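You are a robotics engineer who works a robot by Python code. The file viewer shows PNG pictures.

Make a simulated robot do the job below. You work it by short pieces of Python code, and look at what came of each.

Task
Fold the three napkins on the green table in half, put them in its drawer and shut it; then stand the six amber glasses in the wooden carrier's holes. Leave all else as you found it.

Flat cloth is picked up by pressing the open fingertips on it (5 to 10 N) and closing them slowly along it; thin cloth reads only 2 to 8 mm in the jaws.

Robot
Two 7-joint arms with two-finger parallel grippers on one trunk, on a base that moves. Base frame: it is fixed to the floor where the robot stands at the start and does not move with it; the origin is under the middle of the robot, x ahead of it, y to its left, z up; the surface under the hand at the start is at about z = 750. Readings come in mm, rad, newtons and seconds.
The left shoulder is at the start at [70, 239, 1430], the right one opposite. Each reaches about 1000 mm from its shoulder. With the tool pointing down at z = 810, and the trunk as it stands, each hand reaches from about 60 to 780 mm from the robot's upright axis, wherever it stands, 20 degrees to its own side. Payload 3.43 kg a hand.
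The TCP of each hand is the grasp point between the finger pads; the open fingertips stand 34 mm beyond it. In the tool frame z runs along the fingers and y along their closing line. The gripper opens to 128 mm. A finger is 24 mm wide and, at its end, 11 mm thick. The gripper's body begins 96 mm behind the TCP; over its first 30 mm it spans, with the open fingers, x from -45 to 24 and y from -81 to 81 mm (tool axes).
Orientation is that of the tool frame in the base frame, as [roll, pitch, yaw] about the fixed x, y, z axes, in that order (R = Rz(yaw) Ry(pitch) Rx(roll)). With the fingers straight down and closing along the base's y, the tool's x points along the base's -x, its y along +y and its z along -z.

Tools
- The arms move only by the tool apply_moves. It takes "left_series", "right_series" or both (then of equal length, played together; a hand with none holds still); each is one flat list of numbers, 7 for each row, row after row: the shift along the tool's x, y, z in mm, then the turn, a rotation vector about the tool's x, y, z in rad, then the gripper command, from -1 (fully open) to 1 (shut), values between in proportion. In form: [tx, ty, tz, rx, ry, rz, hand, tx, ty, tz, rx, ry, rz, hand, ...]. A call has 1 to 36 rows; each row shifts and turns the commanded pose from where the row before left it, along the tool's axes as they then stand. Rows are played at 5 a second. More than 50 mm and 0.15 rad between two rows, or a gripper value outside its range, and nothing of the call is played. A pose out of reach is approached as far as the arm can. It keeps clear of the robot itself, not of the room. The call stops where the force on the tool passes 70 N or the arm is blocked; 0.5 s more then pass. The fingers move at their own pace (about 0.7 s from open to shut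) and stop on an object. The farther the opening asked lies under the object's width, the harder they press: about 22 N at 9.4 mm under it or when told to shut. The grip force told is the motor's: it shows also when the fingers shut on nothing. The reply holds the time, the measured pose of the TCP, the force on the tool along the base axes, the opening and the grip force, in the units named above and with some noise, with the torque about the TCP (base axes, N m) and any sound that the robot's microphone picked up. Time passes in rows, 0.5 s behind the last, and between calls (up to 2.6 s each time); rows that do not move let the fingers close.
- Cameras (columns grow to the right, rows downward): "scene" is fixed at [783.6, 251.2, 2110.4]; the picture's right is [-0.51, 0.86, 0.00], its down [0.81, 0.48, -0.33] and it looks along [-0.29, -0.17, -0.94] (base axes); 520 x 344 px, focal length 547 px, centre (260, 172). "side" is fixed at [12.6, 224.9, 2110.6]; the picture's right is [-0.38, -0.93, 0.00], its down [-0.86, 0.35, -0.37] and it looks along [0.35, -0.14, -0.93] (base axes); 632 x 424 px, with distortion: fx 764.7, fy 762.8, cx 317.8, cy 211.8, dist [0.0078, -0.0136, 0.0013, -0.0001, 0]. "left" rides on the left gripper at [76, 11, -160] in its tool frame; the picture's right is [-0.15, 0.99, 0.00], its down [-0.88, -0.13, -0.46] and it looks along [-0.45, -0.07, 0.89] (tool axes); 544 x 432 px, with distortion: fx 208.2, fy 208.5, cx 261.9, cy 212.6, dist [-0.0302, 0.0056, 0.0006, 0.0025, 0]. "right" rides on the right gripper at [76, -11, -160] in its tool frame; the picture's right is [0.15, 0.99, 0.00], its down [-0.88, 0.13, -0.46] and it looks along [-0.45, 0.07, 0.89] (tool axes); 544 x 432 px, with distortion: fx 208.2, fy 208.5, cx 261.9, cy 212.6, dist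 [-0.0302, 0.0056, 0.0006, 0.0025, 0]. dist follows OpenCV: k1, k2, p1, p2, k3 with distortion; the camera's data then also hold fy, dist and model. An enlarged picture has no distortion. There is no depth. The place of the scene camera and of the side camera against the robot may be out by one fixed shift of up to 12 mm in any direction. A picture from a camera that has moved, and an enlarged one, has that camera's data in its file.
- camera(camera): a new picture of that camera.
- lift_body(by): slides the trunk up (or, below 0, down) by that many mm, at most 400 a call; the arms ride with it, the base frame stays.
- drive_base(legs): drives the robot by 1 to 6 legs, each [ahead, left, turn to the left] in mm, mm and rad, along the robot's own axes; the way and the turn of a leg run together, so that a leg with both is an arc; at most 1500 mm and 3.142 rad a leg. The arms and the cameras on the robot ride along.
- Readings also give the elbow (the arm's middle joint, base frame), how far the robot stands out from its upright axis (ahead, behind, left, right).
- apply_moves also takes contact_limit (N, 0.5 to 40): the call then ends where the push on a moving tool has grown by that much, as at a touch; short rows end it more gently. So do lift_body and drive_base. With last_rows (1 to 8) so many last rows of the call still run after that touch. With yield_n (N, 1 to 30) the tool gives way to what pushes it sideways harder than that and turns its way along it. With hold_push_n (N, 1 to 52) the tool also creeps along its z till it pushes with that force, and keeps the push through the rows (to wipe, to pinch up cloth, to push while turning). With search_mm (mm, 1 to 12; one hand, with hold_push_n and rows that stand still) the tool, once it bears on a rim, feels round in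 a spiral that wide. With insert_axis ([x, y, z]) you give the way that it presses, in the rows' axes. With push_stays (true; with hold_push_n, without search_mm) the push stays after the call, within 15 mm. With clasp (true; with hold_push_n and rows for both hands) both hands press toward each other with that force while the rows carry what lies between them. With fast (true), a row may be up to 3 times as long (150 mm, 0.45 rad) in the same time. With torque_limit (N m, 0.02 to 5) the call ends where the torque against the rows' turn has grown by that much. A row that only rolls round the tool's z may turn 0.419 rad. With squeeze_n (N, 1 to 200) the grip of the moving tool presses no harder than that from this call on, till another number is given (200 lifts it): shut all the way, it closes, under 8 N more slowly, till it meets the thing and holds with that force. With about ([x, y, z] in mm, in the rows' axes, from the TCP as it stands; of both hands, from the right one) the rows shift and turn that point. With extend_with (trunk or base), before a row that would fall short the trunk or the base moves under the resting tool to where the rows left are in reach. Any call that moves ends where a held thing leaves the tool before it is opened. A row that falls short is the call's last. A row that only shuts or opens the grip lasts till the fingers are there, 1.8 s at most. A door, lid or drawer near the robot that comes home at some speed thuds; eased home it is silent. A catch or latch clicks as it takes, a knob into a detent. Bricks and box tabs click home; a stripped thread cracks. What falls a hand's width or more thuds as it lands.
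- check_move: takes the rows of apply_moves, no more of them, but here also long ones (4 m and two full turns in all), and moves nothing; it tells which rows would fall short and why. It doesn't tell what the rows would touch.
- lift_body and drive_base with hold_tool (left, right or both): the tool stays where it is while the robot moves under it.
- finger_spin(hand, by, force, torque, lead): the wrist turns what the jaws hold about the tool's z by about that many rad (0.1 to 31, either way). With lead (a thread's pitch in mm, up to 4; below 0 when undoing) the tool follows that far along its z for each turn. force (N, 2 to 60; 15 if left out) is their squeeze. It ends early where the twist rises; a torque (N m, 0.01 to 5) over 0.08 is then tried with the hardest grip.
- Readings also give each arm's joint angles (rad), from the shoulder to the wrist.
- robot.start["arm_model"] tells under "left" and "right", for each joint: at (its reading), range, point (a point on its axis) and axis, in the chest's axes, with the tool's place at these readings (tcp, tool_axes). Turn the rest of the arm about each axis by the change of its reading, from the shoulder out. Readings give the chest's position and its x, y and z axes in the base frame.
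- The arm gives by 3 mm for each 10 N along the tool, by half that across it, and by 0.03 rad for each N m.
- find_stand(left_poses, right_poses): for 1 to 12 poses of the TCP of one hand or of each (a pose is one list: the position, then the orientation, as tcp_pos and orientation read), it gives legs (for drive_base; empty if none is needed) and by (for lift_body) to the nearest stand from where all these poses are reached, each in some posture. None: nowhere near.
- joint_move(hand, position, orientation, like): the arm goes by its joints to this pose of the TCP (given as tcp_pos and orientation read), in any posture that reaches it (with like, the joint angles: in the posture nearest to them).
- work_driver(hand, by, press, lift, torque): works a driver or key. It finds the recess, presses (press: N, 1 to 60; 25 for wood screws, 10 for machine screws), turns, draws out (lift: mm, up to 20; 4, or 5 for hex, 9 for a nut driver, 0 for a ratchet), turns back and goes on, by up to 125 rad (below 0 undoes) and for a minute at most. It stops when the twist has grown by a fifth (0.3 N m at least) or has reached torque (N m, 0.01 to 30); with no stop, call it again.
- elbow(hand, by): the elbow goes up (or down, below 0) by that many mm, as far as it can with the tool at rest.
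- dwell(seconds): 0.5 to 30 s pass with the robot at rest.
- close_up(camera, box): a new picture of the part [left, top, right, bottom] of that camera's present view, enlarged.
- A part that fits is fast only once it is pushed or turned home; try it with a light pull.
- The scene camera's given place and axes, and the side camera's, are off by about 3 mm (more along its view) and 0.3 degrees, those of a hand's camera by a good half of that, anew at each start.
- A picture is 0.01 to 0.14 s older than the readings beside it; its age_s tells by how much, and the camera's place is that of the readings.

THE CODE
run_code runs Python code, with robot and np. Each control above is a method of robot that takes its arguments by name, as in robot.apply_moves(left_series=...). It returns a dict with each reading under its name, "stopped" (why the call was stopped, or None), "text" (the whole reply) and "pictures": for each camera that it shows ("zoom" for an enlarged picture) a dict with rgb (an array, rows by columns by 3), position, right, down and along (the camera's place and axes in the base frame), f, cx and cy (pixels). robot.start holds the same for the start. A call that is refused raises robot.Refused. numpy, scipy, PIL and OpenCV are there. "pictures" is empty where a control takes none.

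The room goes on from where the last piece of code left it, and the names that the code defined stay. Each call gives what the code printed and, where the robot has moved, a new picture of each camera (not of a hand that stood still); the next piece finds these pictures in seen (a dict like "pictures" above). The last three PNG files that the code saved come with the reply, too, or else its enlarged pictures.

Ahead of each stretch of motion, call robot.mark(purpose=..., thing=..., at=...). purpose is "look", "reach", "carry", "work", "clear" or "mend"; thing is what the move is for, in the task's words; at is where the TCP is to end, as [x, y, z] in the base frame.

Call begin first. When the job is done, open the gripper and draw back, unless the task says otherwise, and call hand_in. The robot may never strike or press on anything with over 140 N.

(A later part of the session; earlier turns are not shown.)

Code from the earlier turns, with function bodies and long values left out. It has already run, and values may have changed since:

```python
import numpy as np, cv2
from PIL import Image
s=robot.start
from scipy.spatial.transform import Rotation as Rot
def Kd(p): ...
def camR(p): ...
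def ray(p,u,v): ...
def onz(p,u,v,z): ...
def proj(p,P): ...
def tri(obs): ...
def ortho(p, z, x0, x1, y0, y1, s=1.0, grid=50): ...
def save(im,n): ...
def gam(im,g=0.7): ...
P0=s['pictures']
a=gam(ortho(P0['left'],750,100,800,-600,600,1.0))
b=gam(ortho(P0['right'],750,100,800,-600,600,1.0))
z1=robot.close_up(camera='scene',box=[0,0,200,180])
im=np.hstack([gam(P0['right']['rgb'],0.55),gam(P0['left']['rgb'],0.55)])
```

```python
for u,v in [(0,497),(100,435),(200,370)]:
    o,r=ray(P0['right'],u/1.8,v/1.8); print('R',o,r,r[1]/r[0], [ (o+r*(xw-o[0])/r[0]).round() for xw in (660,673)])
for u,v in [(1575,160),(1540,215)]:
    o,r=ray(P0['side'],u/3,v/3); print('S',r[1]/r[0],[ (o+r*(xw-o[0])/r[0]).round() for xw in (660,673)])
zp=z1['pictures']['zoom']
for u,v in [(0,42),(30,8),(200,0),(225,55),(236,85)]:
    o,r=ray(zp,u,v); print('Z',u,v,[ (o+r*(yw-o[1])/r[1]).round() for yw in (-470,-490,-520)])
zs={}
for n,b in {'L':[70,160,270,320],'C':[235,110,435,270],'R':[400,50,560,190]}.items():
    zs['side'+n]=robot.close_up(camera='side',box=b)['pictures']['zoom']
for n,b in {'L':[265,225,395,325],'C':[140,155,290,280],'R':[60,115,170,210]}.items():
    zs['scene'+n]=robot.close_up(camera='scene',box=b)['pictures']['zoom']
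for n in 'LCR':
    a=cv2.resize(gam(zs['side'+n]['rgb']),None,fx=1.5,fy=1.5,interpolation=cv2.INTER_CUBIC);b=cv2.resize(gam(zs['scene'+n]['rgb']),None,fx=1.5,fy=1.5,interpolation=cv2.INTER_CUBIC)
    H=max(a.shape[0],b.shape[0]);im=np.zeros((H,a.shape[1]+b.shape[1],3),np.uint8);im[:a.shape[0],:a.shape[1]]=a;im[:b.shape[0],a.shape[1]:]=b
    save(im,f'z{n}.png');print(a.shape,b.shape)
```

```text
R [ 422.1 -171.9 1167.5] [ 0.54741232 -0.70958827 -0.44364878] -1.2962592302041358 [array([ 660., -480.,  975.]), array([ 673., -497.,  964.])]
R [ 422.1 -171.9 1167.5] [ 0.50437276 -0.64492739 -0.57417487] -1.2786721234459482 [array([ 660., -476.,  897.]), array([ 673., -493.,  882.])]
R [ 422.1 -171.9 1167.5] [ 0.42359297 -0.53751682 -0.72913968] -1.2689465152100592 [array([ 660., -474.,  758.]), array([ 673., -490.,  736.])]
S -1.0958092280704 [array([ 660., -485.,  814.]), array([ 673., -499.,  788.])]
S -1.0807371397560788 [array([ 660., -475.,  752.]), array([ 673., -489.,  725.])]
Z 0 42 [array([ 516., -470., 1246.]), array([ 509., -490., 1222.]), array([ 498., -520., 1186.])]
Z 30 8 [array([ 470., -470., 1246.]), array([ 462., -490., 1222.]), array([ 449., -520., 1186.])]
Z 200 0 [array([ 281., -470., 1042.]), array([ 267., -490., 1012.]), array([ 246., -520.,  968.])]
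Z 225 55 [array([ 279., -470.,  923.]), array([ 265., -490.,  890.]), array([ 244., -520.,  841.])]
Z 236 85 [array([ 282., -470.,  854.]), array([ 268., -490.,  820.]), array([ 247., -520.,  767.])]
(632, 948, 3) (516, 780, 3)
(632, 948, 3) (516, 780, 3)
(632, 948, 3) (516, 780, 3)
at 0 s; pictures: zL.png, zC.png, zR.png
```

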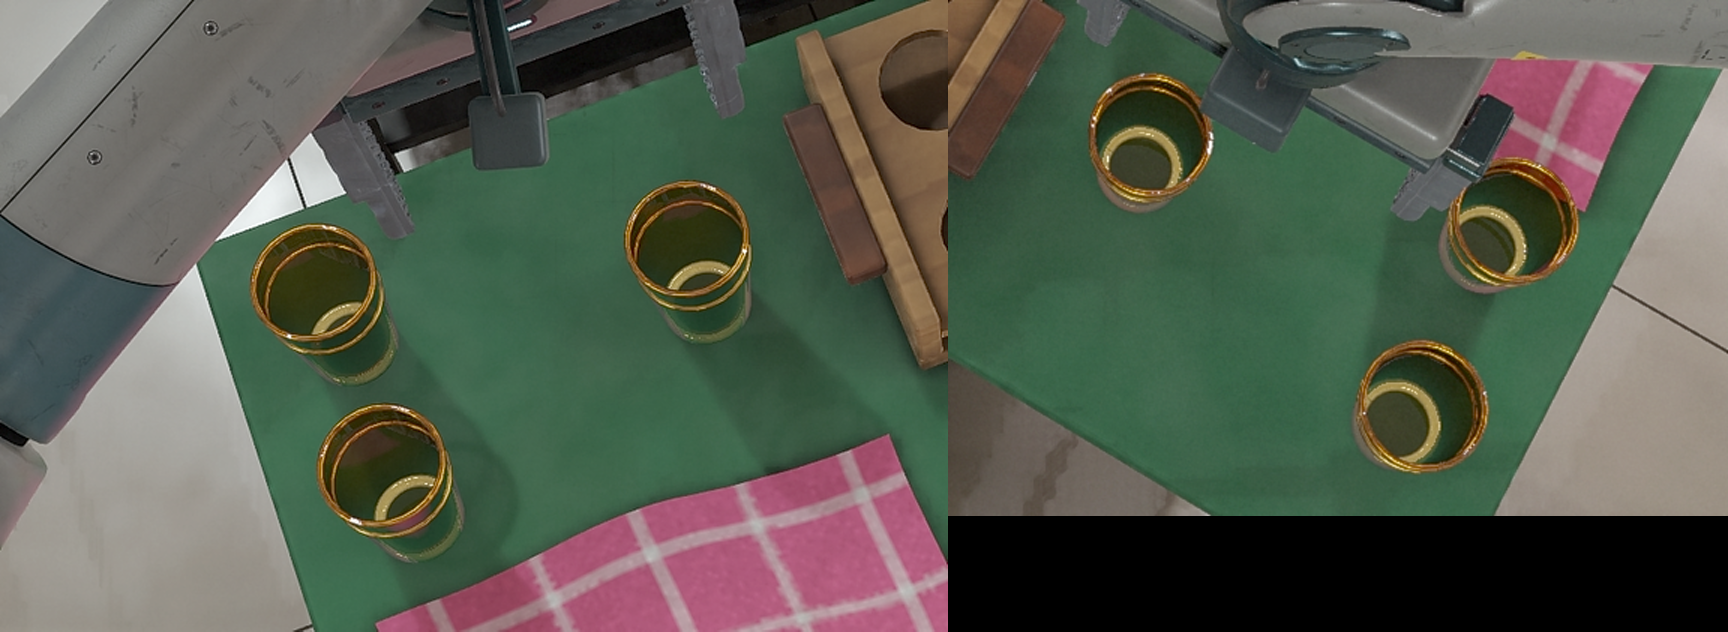

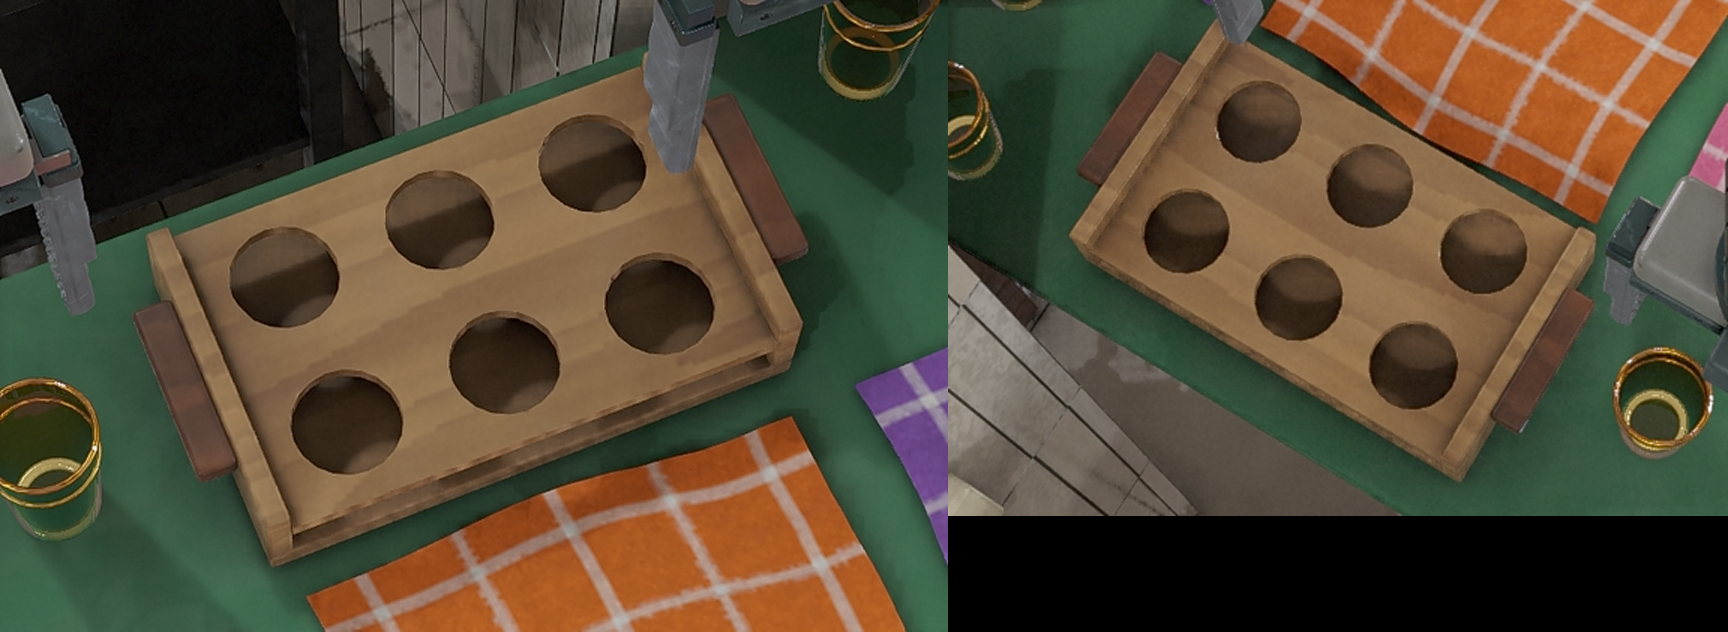

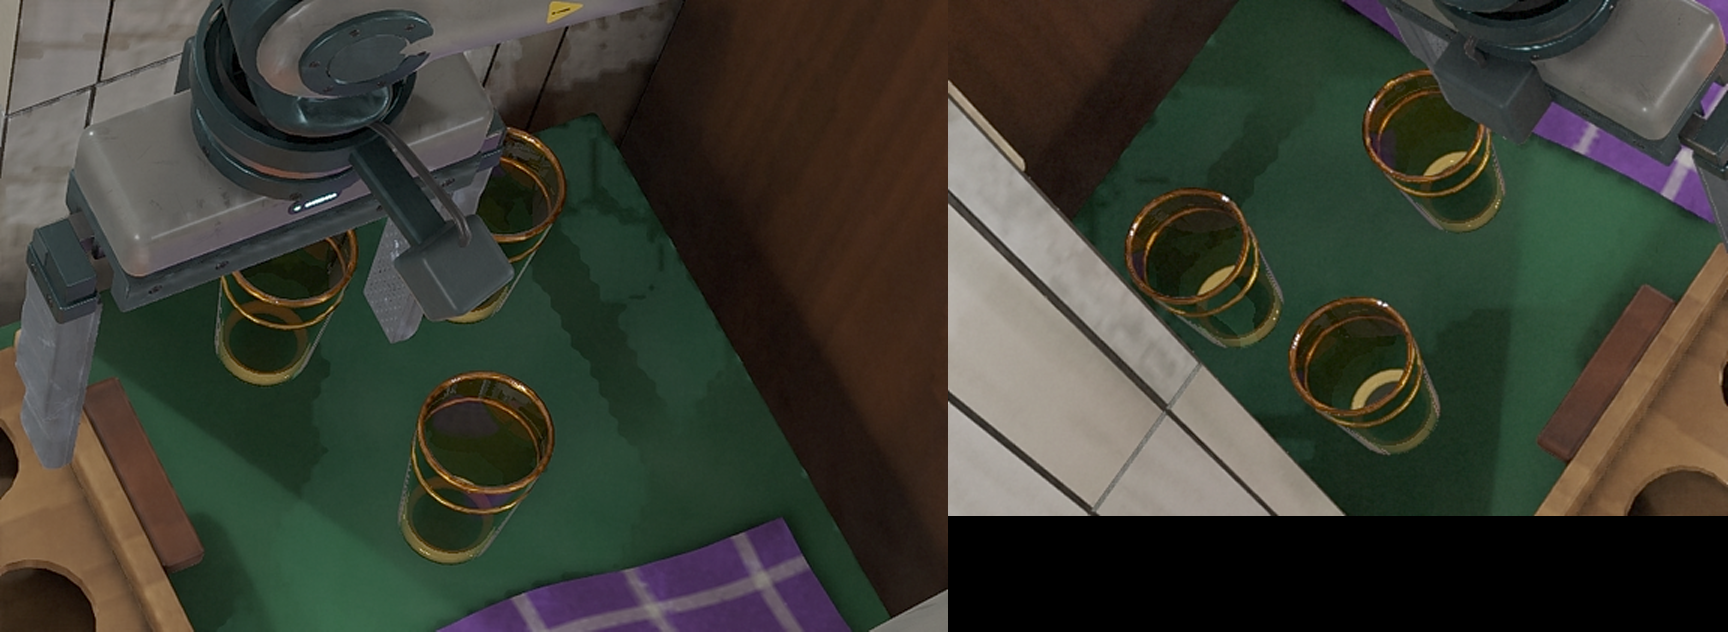

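```python
from scipy.optimize import least_squares
AM=s['arm_model']
def fk(h,q):
    m=AM[h];R=np.eye(3);t=np.zeros(3);pts=[]
    for i in range(7):
        p=np.array(m['point'][i]);a=np.array(m['axis'][i]);a=a/np.linalg.norm(a)
        pts.append(R@p+t)
        Ri=Rot.from_rotvec(a*(q[i]-m['at'][i])).as_matrix()
        t=R@(p-Ri@p)+t;R=R@Ri
    return R@np.array(m['tcp'])+t,R@np.array(m['tool_axes']).T,np.array(pts)
def chest(bx,by,th,z):
    R=Rot.from_euler('z',th).as_matrix();return np.array([bx,by,0])+R@np.array([5.6,0,0])+[0,0,z],R
def ik(h,P,Rt,C,q0,ez=None,w=0.02):
    c,Rc=C;rg=np.array(AM[h]['range'])
    def f(q):
        p,R,pts=fk(h,q)
        e=[(Rc@p+c-P),200*Rot.from_matrix((Rc@R)@Rt.T).as_rotvec(),w*(q-q0)*10]
        if ez is not None:e.append([0.05*((Rc@pts[3]+c)[2]-ez)])
        return np.concatenate(e)
    r=least_squares(f,np.clip(q0,rg[:,0]+.02,rg[:,1]-.02),bounds=(rg[:,0]+.01,rg[:,1]-.01))
    p,R,pts=fk(h,r.x)
    return r.x,np.linalg.norm(Rc@p+c-P),pts@Rc.T+c
def RT(yaw=0,tilt=0,lean=0):
    # fingers down; yaw about z; tilt>0: fingers point ahead (+x); lean>0: fingers point to +y
    return Rot.from_euler('y',-tilt).as_matrix()@Rot.from_euler('x',lean).as_matrix()@Rot.from_euler('z',yaw).as_matrix()@np.diag([-1.,1,-1])
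CAB=(np.array([262,-1300,0]),np.array([680,-483,1230]))
def boxd(p,B): return np.linalg.norm(np.maximum(np.maximum(B[0]-p,p-B[1]),0))
def segd(a,b,B): return min(boxd(a+(b-a)*t,B) for t in np.linspace(0,1,25))
q0={h:np.array(s[h+'_joint angles']) for h in('left','right')}
print(RT(-np.pi/2).round(2))
for (bx,by,th,z) in [(-300,0,0,1429),(-300,0,0,1300),(-300,0,-0.3,1300),(-300,0,-0.2,1250),(-250,0,0,1300)]:
    C=chest(bx,by,th,z);print('stand',bx,by,th,z)
    for nm,c in [('pink',263),('orange',-22),('purple',-308)]:
        if th<0 and nm!='purple':continue
        for h,dy in (('left',95),('right',-95)):
            q,e,pts=ik(h,np.array([317,c+dy,786]),RT(-np.pi/2),C,q0[h])
            print('  ',nm,h,round(e,1),q.round(2),'elbow',pts[3].round(),'cab',round(segd(pts[3],pts[5],CAB)))
```

```text
[[-0.  1.  0.]
 [ 1.  0.  0.]
 [ 0.  0. -1.]]
stand -300 0 0 1429
   pink left 0.0 [ 0.83  0.63 -1.35  1.07  1.14 -1.09 -1.09] elbow [  44.  467. 1189.] cab 841
   pink right 14.8 [ 0.91 -0.39 -1.57  0.32 -2.04  1.02 -0.74] elbow [  75.  -46. 1197.] cab 475
   orange left 0.0 [ 0.89  0.2  -1.49  1.01  1.02 -1.18 -0.68] elbow [ 104.  294. 1165.] cab 556
   orange right 0.0 [ 0.86  0.29 -1.44  1.07 -2.15  1.2  -0.72] elbow [  94. -329. 1162.] cab 227
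   purple left 29.0 [ 0.9  -0.39 -1.57  0.4   1.05 -0.99 -0.65] elbow [  72.   45. 1194.] cab 312
   purple right 0.0 [ 0.86  0.68 -1.43  1.02 -1.9   1.03 -1.18] elbow [  43. -483. 1204.] cab 62
stand -300 0 0 1300
   pink left 0.0 [ 0.94  0.79 -1.3   1.42  1.17 -1.32 -0.95] elbow [  37.  522. 1118.] cab 841
   pink right 0.0 [ 1.06 -0.26 -1.47  0.75 -2.08  1.37 -0.54] elbow [ 126.  -98. 1106.] cab 408
   orange left 0.0 [ 1.02  0.33 -1.44  1.37  1.08 -1.42 -0.52] elbow [ 128.  346. 1089.] cab 556
   orange right 0.0 [ 0.99  0.41 -1.39  1.42 -2.08  1.43 -0.57] elbow [ 114. -380. 1085.] cab 180
   purple left 3.5 [ 1.09 -0.39 -1.57  0.55  1.18 -1.28 -0.58] elbow [ 111.   45. 1126.] cab 276
   purple right 0.0 [ 1.02  0.85 -1.43  1.38 -1.88  1.23 -1.02] elbow [  33. -541. 1144.] cab 48
stand -300 0 -0.3 1300
   purple left 0.0 [ 1.04  0.07 -1.4   1.05  1.05 -1.42 -0.29] elbow [ 194.   95. 1090.] cab 270
   purple right 0.0 [ 1.1   0.4  -1.44  1.04 -1.92  1.31 -1.21] elbow [   5. -488. 1121.] cab 63
stand -300 0 -0.2 1250
   purple left 0.0 [ 1.1  -0.04 -1.4   1.02  1.08 -1.49 -0.33] elbow [ 183.   94. 1065.] cab 270
   purple right 0.0 [ 1.13  0.6  -1.42  1.27 -1.88  1.37 -1.09] elbow [  12. -526. 1099.] cab 54
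stand -250 0 0 1300
   pink left 0.0 [ 0.9   0.88 -1.33  1.61  1.14 -1.31 -0.84] elbow [  58.  550. 1123.] cab 841
   pink right 0.0 [ 0.99 -0.18 -1.44  1.02 -2.17  1.46 -0.37] elbow [ 171. -132. 1077.] cab 363
   orange left 0.0 [ 1.    0.38 -1.48  1.56  1.04 -1.44 -0.38] elbow [ 166.  370. 1083.] cab 556
   orange right 0.0 [ 0.93  0.47 -1.38  1.6  -2.14  1.48 -0.46] elbow [ 144. -403. 1070.] cab 143
   purple left 0.0 [ 1.02 -0.31 -1.49  0.83  1.01 -1.4  -0.41] elbow [ 161.   78. 1095.] cab 270
   purple right 0.0 [ 0.98  0.95 -1.45  1.56 -1.92  1.21 -0.91] elbow [  52. -569. 1151.] cab 39
at 0 s; pictures: none, as the robot has not moved
```

```python
def show(r,keys=None):
    print('stopped:',r.get('stopped'))
    for h in('left','right'):
        print(h,'tcp',r[h+'_tcp_pos'],'ori',r[h+'_orientation'],'F',r[h+'_wrist_force'],'open',r[h+'_opening'],'grip',r[h+'_grasp_force'],'elb',r[h+'_elbow'],'q',r[h+'_joint angles'])
    print('base',r['robot x, y, heading'],'chest',r['chest position'],'t',r['time_s'])
    ex=[l for l in r['text'].split('\n') if not any(l.startswith(k) for k in('left_','right_','time_s','trunk travel','robot x','stands out','chest'))]
    if ex:print(ex)
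robot.mark(purpose='reach',thing='orange napkin',at=[317,73,790])
r=robot.drive_base(legs=[[-300,0,0]]);show(r);ST=r
print(r['pictures'].keys())
```

```text
stopped: None
left tcp [227.6, 235.6, 1016.5] ori [-3.142, -0.002, -3.133] F [0.0, 0.3, 0.2] open 128.1 grip 0.0 elb [32.0, 514.0, 1229.0] q [0.88, 0.756, -1.122, 1.963, 1.096, -1.691, 1.066]
right tcp [200.9, -157.6, 1005.9] ori [3.142, -0.003, -3.135] F [0.0, 0.0, -0.3] open 128.1 grip 0.1 elb [104.0, -479.0, 1295.0] q [1.183, 0.675, -1.604, 2.021, -1.967, 1.457, -1.766]
base [-294.6, 2.2, 0.011] chest [-291.8, -0.7, 1429.3] t 2.8
dict_keys([])
at 3 s; pictures: scene, right, left, side
```

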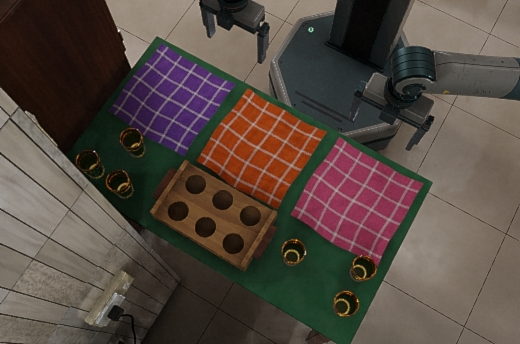

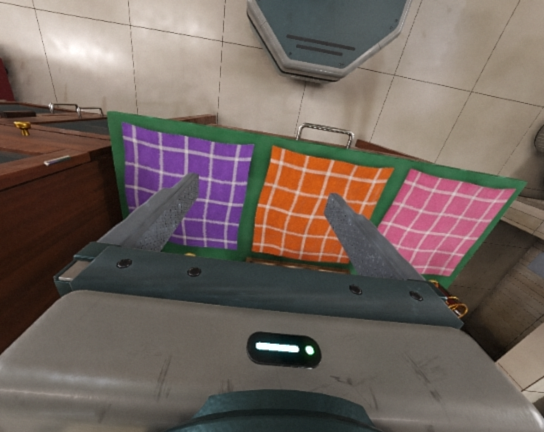

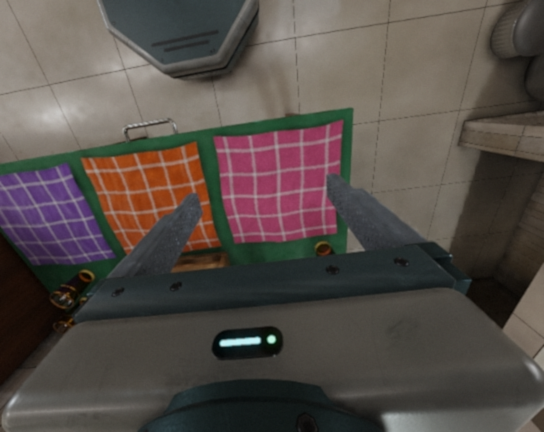

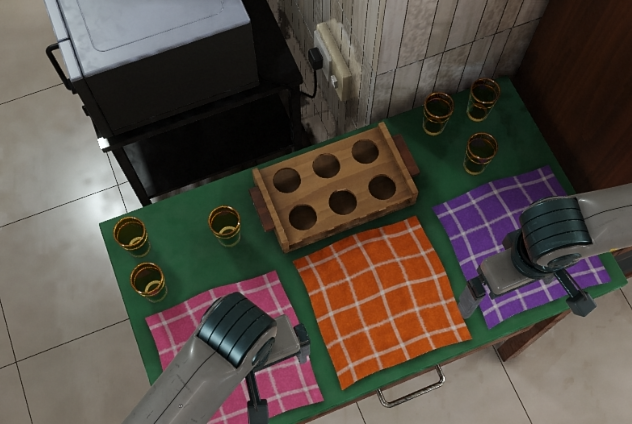

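```python
P1=dict(seen)
Z={}
Z['hs']=robot.close_up(camera='side',box=[300,300,560,424])['pictures']['zoom']
Z['hr']=robot.close_up(camera='right',box=[200,70,440,210])['pictures']['zoom']
Z['hl']=robot.close_up(camera='left',box=[80,80,220,190])['pictures']['zoom']
for k in Z: save(cv2.resize(gam(Z[k]['rgb'],0.6),None,fx=2,fy=2,interpolation=cv2.INTER_CUBIC),k+'.png')
```

```text
at 3 s; pictures: hs.png, hr.png, hl.png
```

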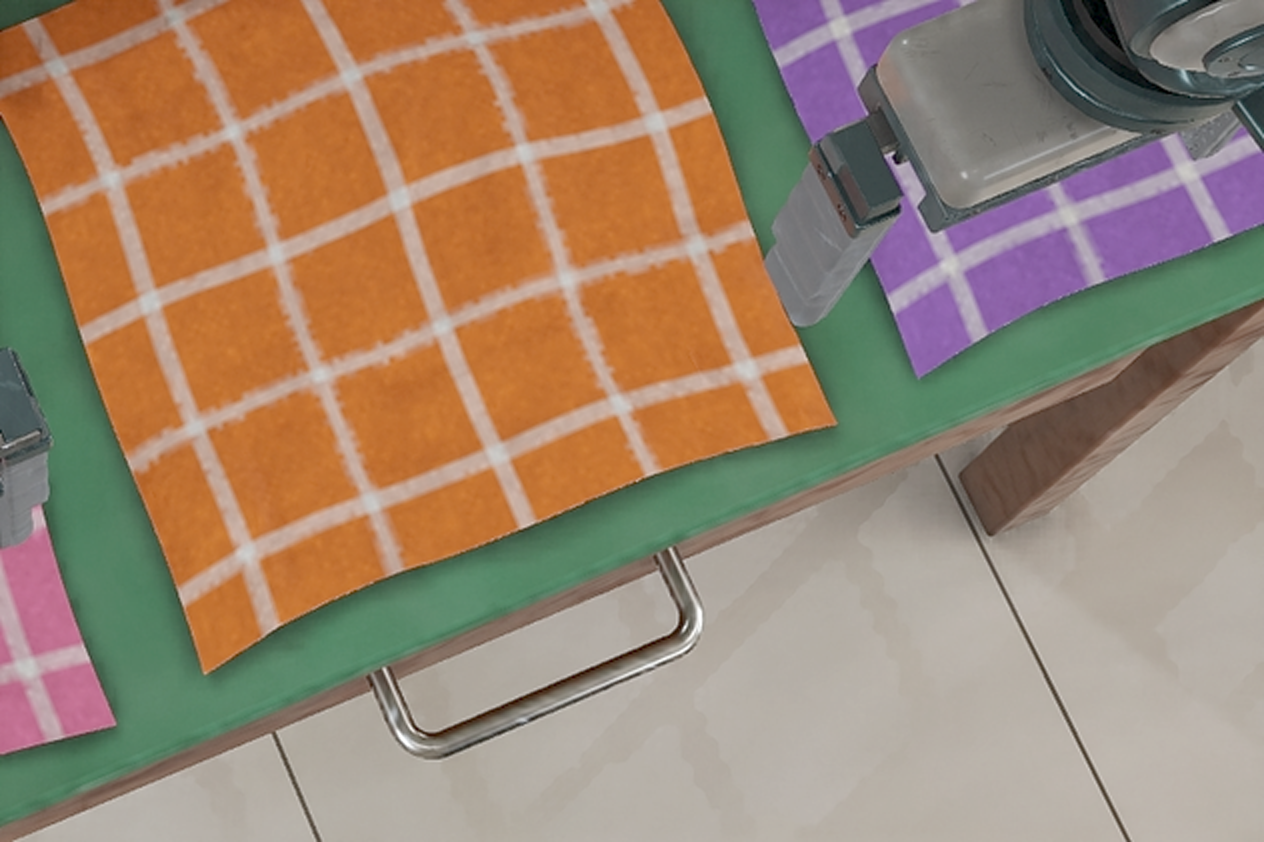

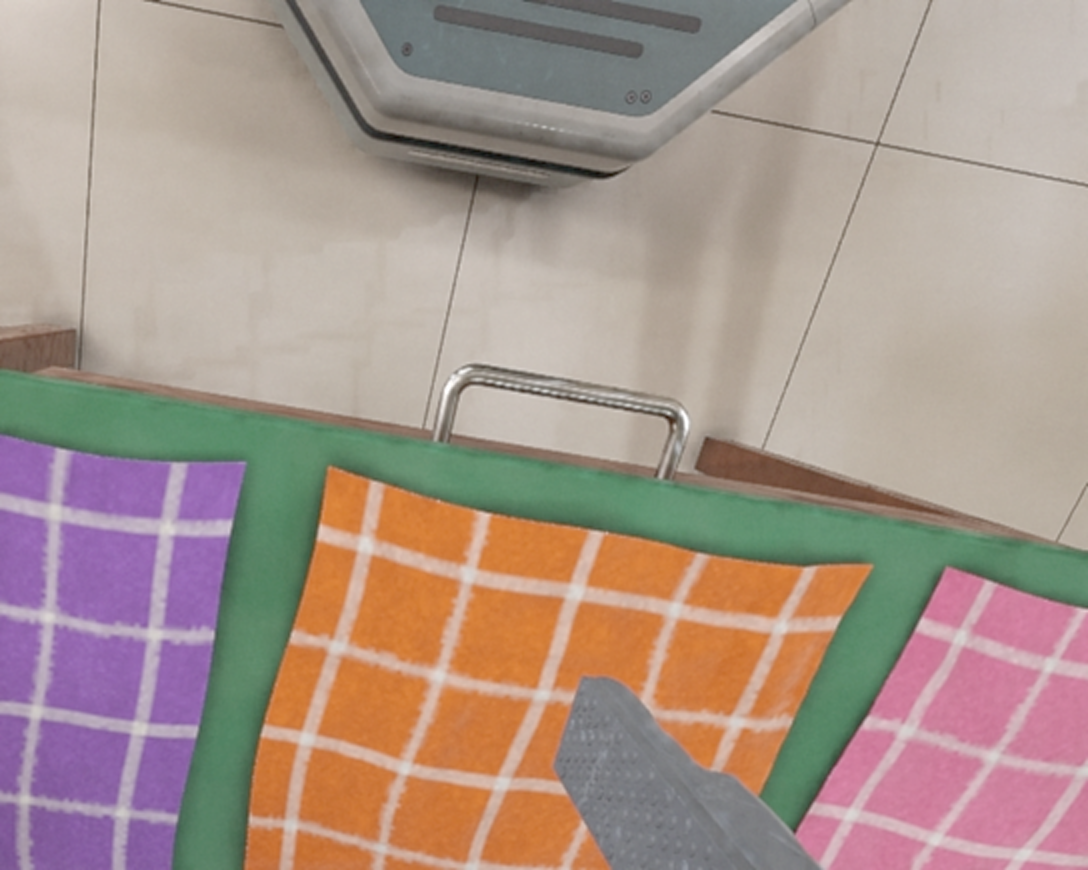

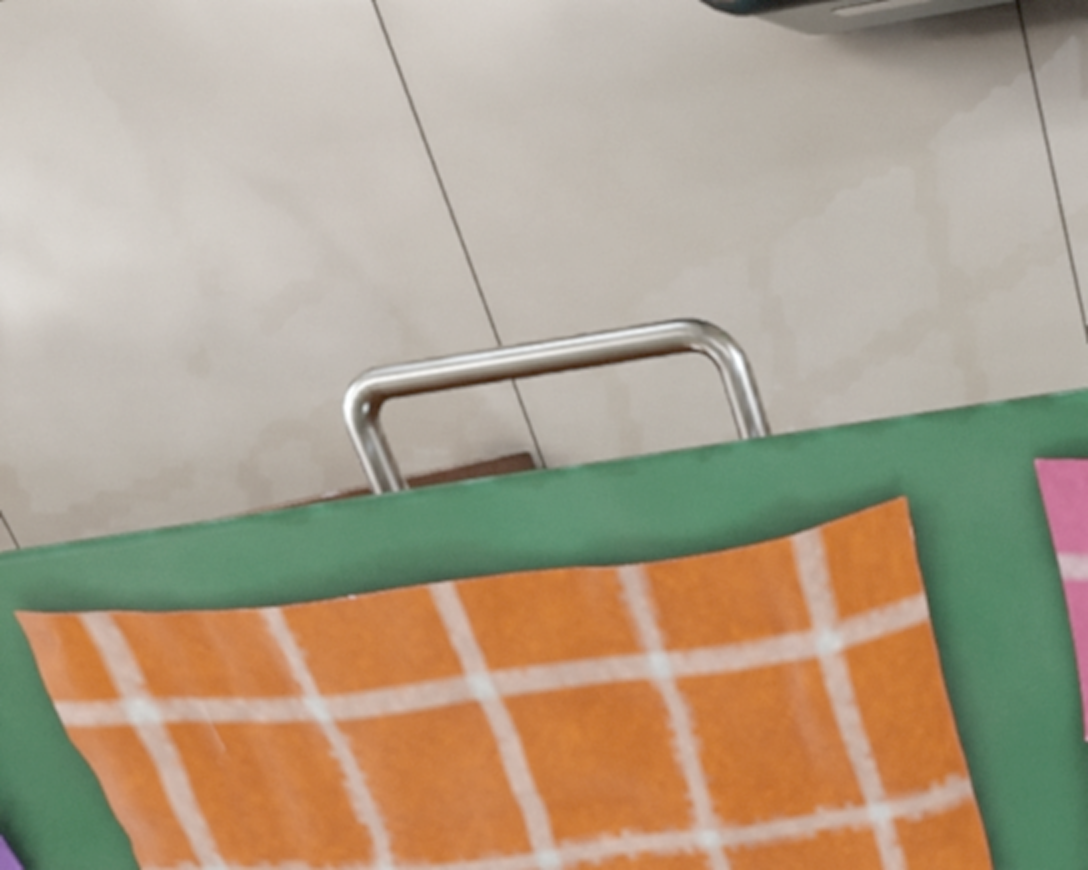

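```python
def T(d): 
    return tri([(Z[k],u/2,v/2) for k,(u,v) in d.items()])
pts={'hL':dict(hs=(425,741),hr=(679,409),hl=(718,337)),'hR':dict(hs=(690,637),hr=(462,377),hl=(365,390)),
'oNL':dict(hs=(204,674),hr=(873,565),hl=(906,497)),'oNR':dict(hs=(836,425),hr=(329,466),hl=(16,611)),
'g_mid1':dict(hs=(497,454),hr=(577,592),hl=(481,686)),'g_L1':dict(hs=(247,552),hr=(781,625),hl=(829,641)),'g_R1':dict(hs=(748,370),hr=(366,544),hl=(143,711))}
for n,d in pts.items():
    X,e=T(d);X2,e2=T({k:d[k] for k in('hr','hl')})
    print(n,X.round(1),np.round(e,1),'hands',X2.round(1),np.round(e2,1),'side on that z',onz(Z['hs'],d['hs'][0]/2,d['hs'][1]/2,X2[2]).round(1))
# drawer front ends
for u,v in [(50,367),(30,373),(1000,531)]:
    o,r_=ray(Z['hr'],u/2,v/2);print([ (o+r_*(xx-o[0])/r_[0]).round() for xx in(175,180,185,190)])
o,r_=ray(Z['hs'],1110/2,380/2);print([ (o+r_*(xx-o[0])/r_[0]).round() for xx in(175,180,185,190)])
Z['cr']=robot.close_up(camera='right',box=[0,70,170,260])['pictures']['zoom']
Z['cs']=robot.close_up(camera='side',box=[470,170,632,370])['pictures']['zoom']
for k in('cr','cs'): save(cv2.resize(gam(Z[k]['rgb'],0.6),None,fx=2,fy=2,interpolation=cv2.INTER_CUBIC),k+'.png')
save(gam(ortho(P1['scene'],752,130,700,-520,450,1.8)),'o_scene.png')
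```

```text
hL [148.   35.5 670.9] [4.8 3.4 3.7] hands [147.4  38.2 668.3] [2.2 2.2] side on that z [149.6  30.5 668.3]
hR [148.  -76.  668.6] [3.6 1.9 2.2] hands [148.5 -74.1 668.2] [0.8 0.8] side on that z [147.1 -79.6 668.2]
oNL [192.2 108.7 758.3] [2.3 1.4 2.1] hands [192.3 110.2 757.2] [1.1 1.1] side on that z [192.5 106.3 757.2]
oNR [ 188.7 -140.9  753.5] [3.9 2.7 2. ] hands [ 188.7 -138.5  753.5] [1.2 1.2] side on that z [ 188.7 -144.9  753.5]
g_mid1 [224.5 -20.1 760. ] [3.4 2.1 2.2] hands [224.4 -18.1 759.2] [1.1 1.1] side on that z [225.  -23.6 759.2]
g_L1 [225.5  78.  759.8] [2.9 2.1 2.2] hands [225.3  79.7 758.6] [1.3 1.3] side on that z [226.6  75.1 758.6]
g_R1 [ 219.  -118.9  755.8] [4.2 2.9 2.3] hands [ 218.9 -116.3  755.6] [1.2 1.2] side on that z [ 219.2 -123.3  755.6]
[array([ 175., -278.,  668.]), array([ 180., -289.,  617.]), array([ 185., -300.,  565.]), array([ 190., -311.,  514.])]
[array([ 175., -278.,  709.]), array([ 180., -289.,  662.]), array([ 185., -300.,  614.]), array([ 190., -311.,  567.])]
[array([175., 213., 690.]), array([180., 252., 641.]), array([185., 292., 591.]), array([190., 331., 542.])]
[array([ 175., -275.,  671.]), array([ 180., -290.,  627.]), array([ 185., -306.,  583.]), array([ 190., -321.,  538.])]
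at 3 s; pictures: cr.png, cs.png, o_scene.png
```

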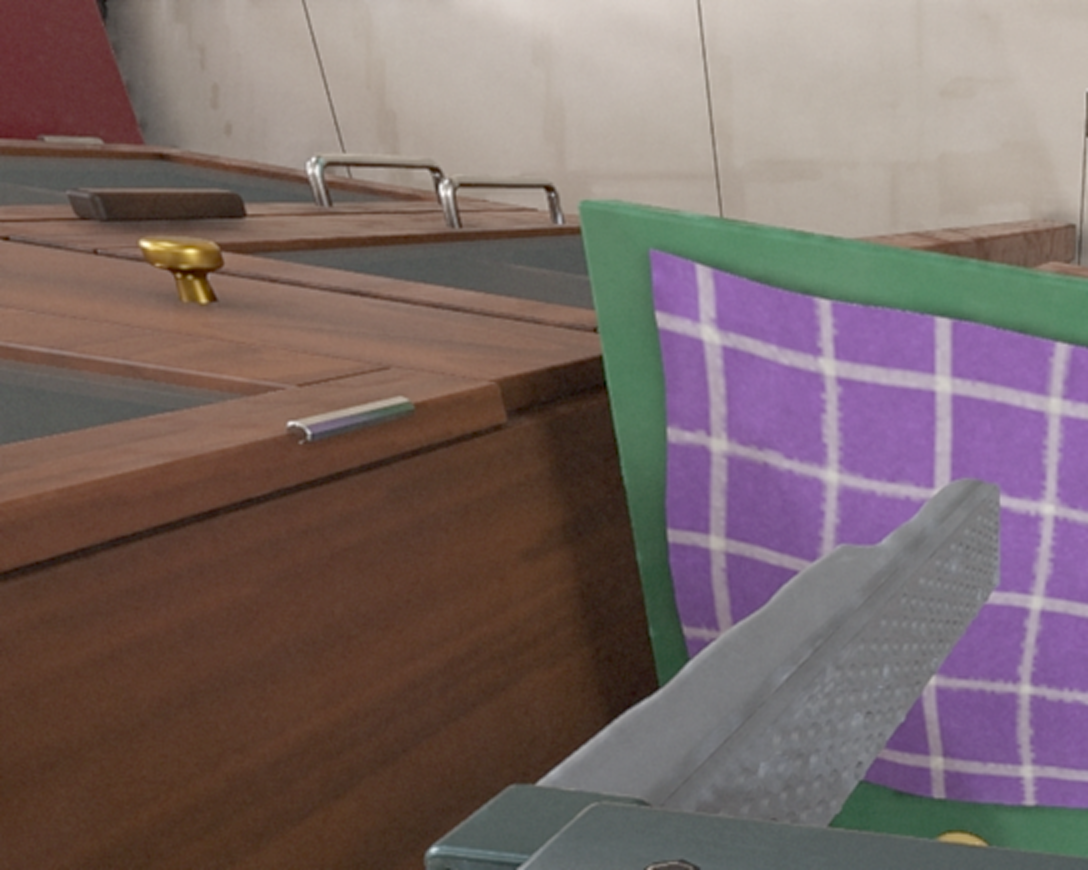

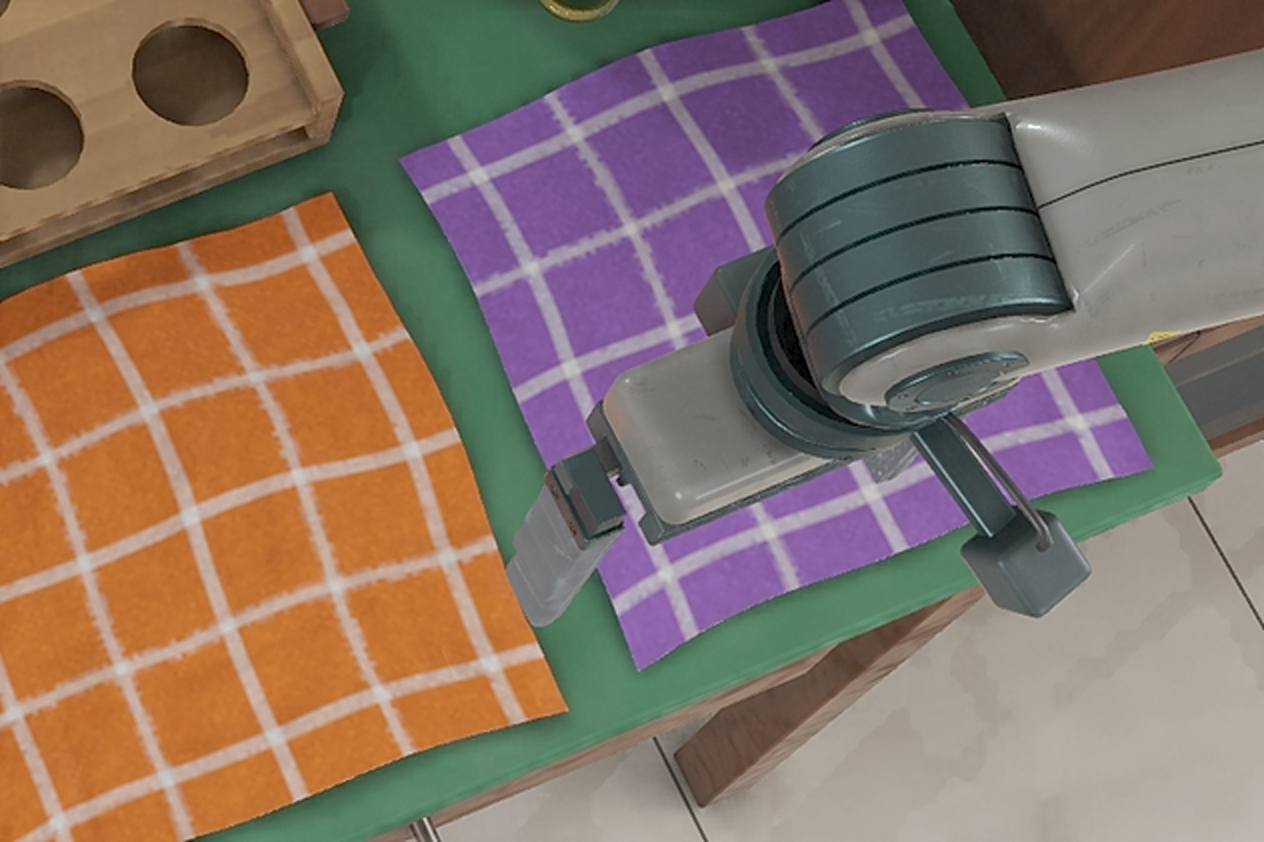

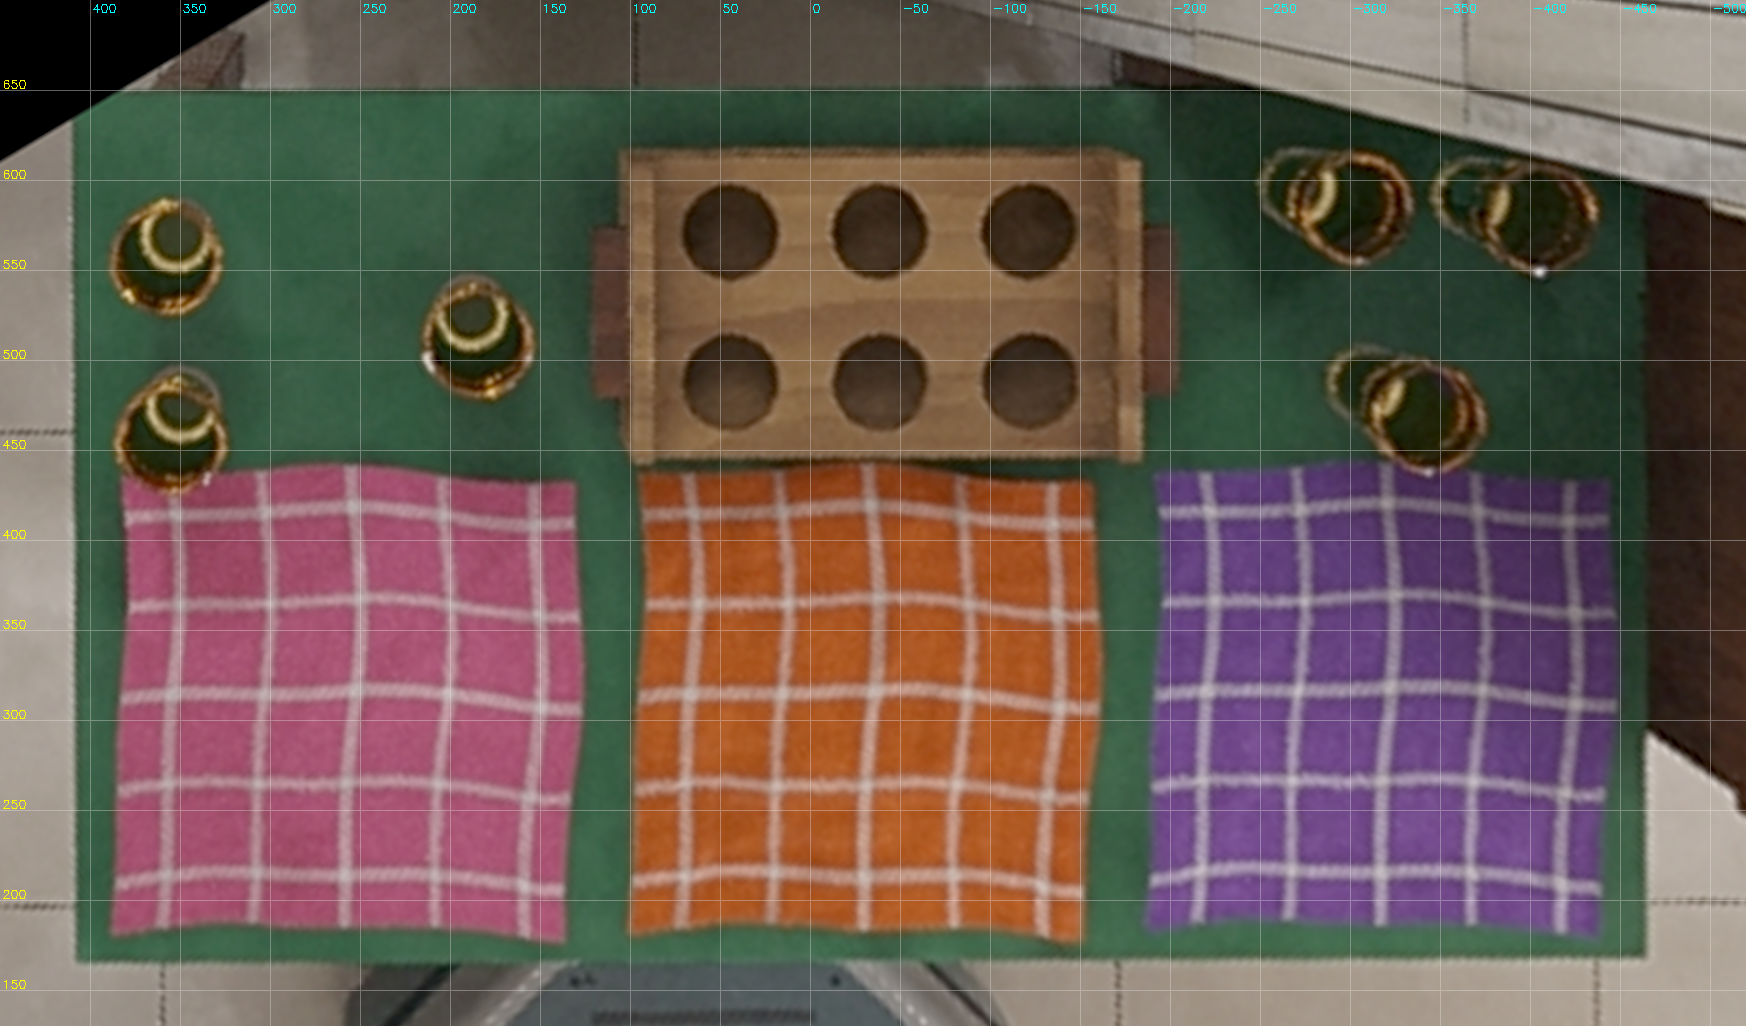

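```python
from scipy.spatial.transform import Slerp
from scipy.interpolate import CubicSpline, PchipInterpolator
print('hinge',tri([(Z['cr'],350/2,418/2),(zp,231,68)]))
def pose(h,r=None):
    r=r or ST
    return np.array(r[h+'_tcp_pos'],float),Rot.from_euler('xyz',r[h+'_orientation']).as_matrix()
def G(w): return float(np.clip(1-2*w/128.,-1,1))
W={'left':128.,'right':128.}   # last asked opening
def rows(h,seq,start=None):
    p,R=start or pose(h);out=[]
    for P,Rn,w in seq:
        out+=list(R.T@(np.array(P,float)-p))+list(Rot.from_matrix(R.T@Rn).as_rotvec())+[G(w)]
        p,R=np.array(P,float),Rn
    return [float(x) for x in out]
def ease(n,a=0.3,b=0.3):
    t=(np.arange(n)+.5)/n
    v=np.minimum(1,np.minimum(t/a if a else 1,(1-t)/b if b else 1))*np.ones(n);v=np.maximum(v,0.12)
    return np.cumsum(v)/v.sum()
def curve(pts,us):
    pts=np.array(pts,float)
    d=np.r_[0,np.cumsum(np.linalg.norm(np.diff(pts,axis=0),axis=1)+1e-6)]
    f=PchipInterpolator(d,pts);tt=np.linspace(0,d[-1],400);pp=f(tt)
    L=np.r_[0,np.cumsum(np.linalg.norm(np.diff(pp,axis=0),axis=1)+1e-9)]
    return np.array([f(np.interp(u*L[-1],L,tt)) for u in us])
def path(h,via,R1,w1,n,a=0.3,b=0.3,rot=(0,1),grip=(0,1),start=None,w0=None):
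    p,R=start or pose(h);w0=W[h] if w0 is None else w0
    us=ease(n,a,b);PP=curve([p]+list(via),us)
    sl=Slerp([0,1],Rot.from_matrix([R,R1]));out=[]
    for i in range(n):
        t=(i+1)/n
        fr=np.clip((t-rot[0])/(rot[1]-rot[0]),0,1);fr=0.7*fr+0.3*(3*fr**2-2*fr**3)
        fg=np.clip((t-grip[0])/(grip[1]-grip[0]),0,1)
        out.append((PP[i],sl(float(np.clip(fr,0,1))).as_matrix(),w0+(w1-w0)*fg))
    return out
def mx(rs):
    a=np.array(rs).reshape(-1,7);return round(np.linalg.norm(a[:,:3],axis=1).max(),1),round(np.linalg.norm(a[:,3:6],axis=1).max(),3),len(a)
def mk(L=None,R=None):
    kw={}
    if L:kw['left_series']=rows('left',L)
    if R:kw['right_series']=rows('right',R)
    return kw
def chk(L=None,R=None):
    kw=mk(L,R);print({k:mx(v) for k,v in kw.items()});r=robot.check_move(**kw);print(r['text']);return r
def run(L=None,R=None,quiet=False,**o):
    global ST
    kw=mk(L,R);r=robot.apply_moves(**kw,**o);ST=r
    if L:W['left']=L[-1][2]
    if R:W['right']=R[-1][2]
    if not quiet:show(r)
    return r
RX=RT(-np.pi/2)
L=path('left',[[300,100,880],[320,74,802]],RX,50,15,rot=(0,.9),grip=(0,.6))
R=path('right',[[300,-122,880],[320,-116,802]],RX,50,15,rot=(0,.9),grip=(0,.6))
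r=chk(L,R)
```

```text
hinge (array([ 253.29270599, -504.34251137,  825.10960769]), [4.591464959986811, 4.5914649599867445])
{'left_series': (np.float64(27.7), np.float64(0.134), 15), 'right_series': (np.float64(23.4), np.float64(0.134), 15)}
every row is in reach
at 3 s; pictures: scene, side
```

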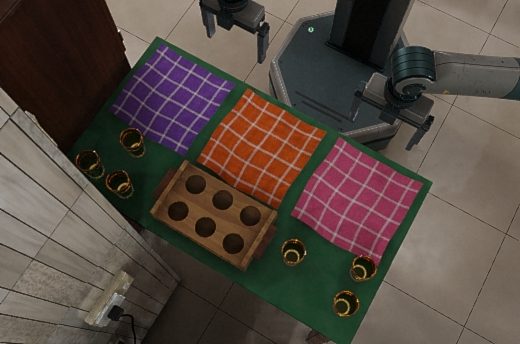

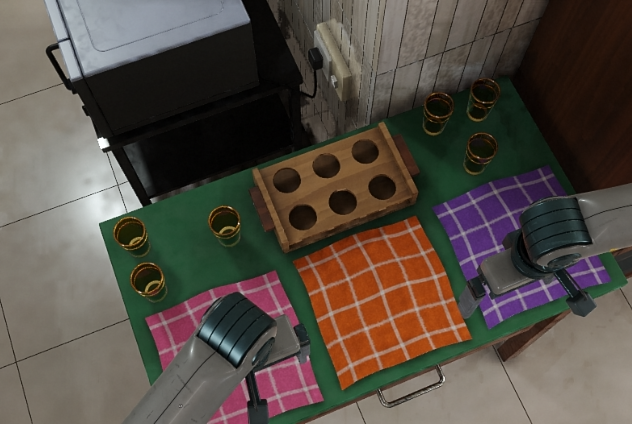

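```python
CAB=(np.array([250,-1300,0]),np.array([680,-490,1230]))
robot.mark(purpose='reach',thing='orange napkin',at=[320,74,790])
ST=robot.lift_body(by=-130);show(ST)
L=path('left',[[295,110,850],[320,74,802]],RX,50,14,rot=(0,.92),grip=(0,.6))
R=path('right',[[290,-126,845],[320,-116,802]],RX,50,14,rot=(0,.92),grip=(0,.6))
c=chk(L,R)
if 'every row' in c['text']: r=run(L,R)
```

```text
stopped: None
left tcp [226.6, 235.4, 888.1] ori [-3.142, 0.0, -3.133] F [0.0, -0.1, -0.1] open 128.1 grip 0.0 elb [33.0, 514.0, 1100.0] q [0.881, 0.757, -1.124, 1.967, 1.098, -1.693, 1.068]
right tcp [199.9, -157.9, 876.8] ori [3.142, -0.002, -3.135] F [0.4, 0.4, -0.2] open 128.1 grip 0.2 elb [104.0, -480.0, 1165.0] q [1.183, 0.675, -1.604, 2.021, -1.965, 1.459, -1.766]
base [-294.5, 2.2, 0.011] chest [-293.2, -0.7, 1299.3] t 5.0
{'left_series': (np.float64(21.9), np.float64(0.141), 14), 'right_series': (np.float64(15.9), np.float64(0.141), 14)}
every row is in reach
stopped: None
left tcp [319.7, 73.6, 801.5] ori [-3.14, 0.003, 1.569] F [0.2, 0.4, -0.7] open 50.5 grip 0.0 elb [129.0, 352.0, 1093.0] q [1.038, 0.335, -1.422, 1.419, 1.079, -1.456, -0.506]
right tcp [319.3, -116.5, 802.3] ori [-3.14, -0.002, 1.569] F [-0.1, -0.1, -0.5] open 50.5 grip 0.1 elb [120.9, -389.0, 1095.0] q [1.025, 0.436, -1.401, 1.48, -2.058, 1.452, -0.531]
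base [-294.5, 2.2, 0.011] chest [-292.1, -1.3, 1299.3] t 9.2
["left joints allow a turn about the tool's z of: [2.618, -4.363]", "right joints allow a turn about the tool's z of: [4.014, -2.443]"]
at 9 s; pictures: scene, right, left, side
```

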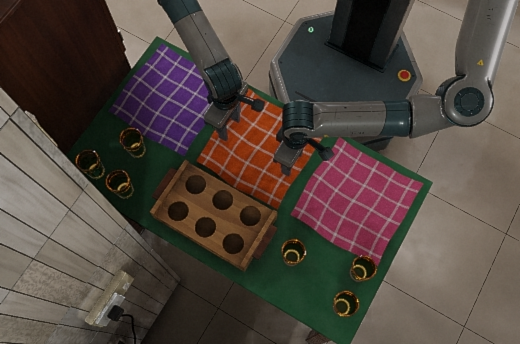

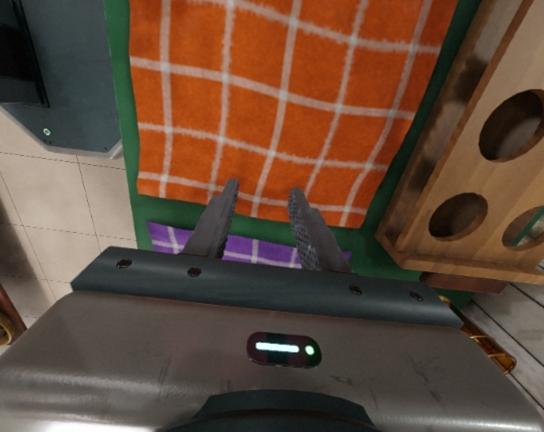

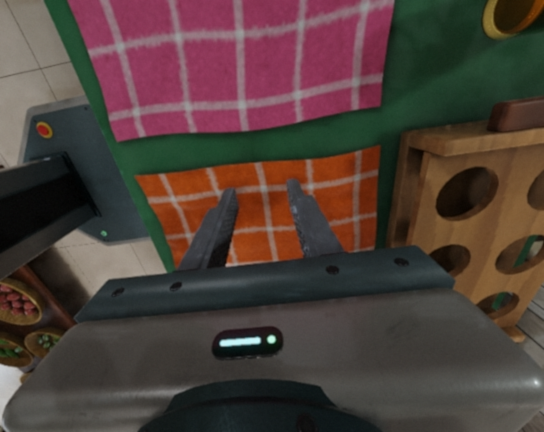

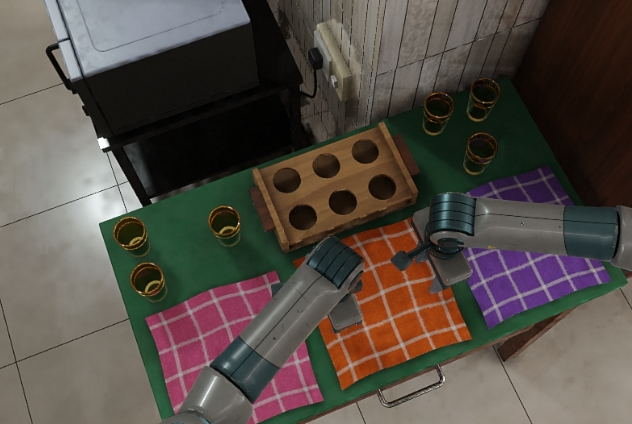

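```python
P2=dict(seen)
a=gam(ortho(P2['left'],754,150,480,-180,250,2.0));b=gam(ortho(P2['right'],754,150,480,-280,150,2.0))
save(np.hstack([a,b]),'o_hands.png')
for h,pp in (('left',[(136,175),(380,145),(259,161)]),('right',[(139,194),(361,228),(252,216)])):
    print(h,[onz(P2[h],u,v,754).round(1) for u,v in pp])
```

```text
left [array([192.5, 105.8, 754. ]), array([439.7,  99.5, 754. ]), array([321.6, 100.8, 754. ])]
right [array([ 187.8, -143.8,  754. ]), array([ 442.6, -149.1,  754. ]), array([ 314. , -152.3,  754. ])]
at 9 s; pictures: o_hands.png
```

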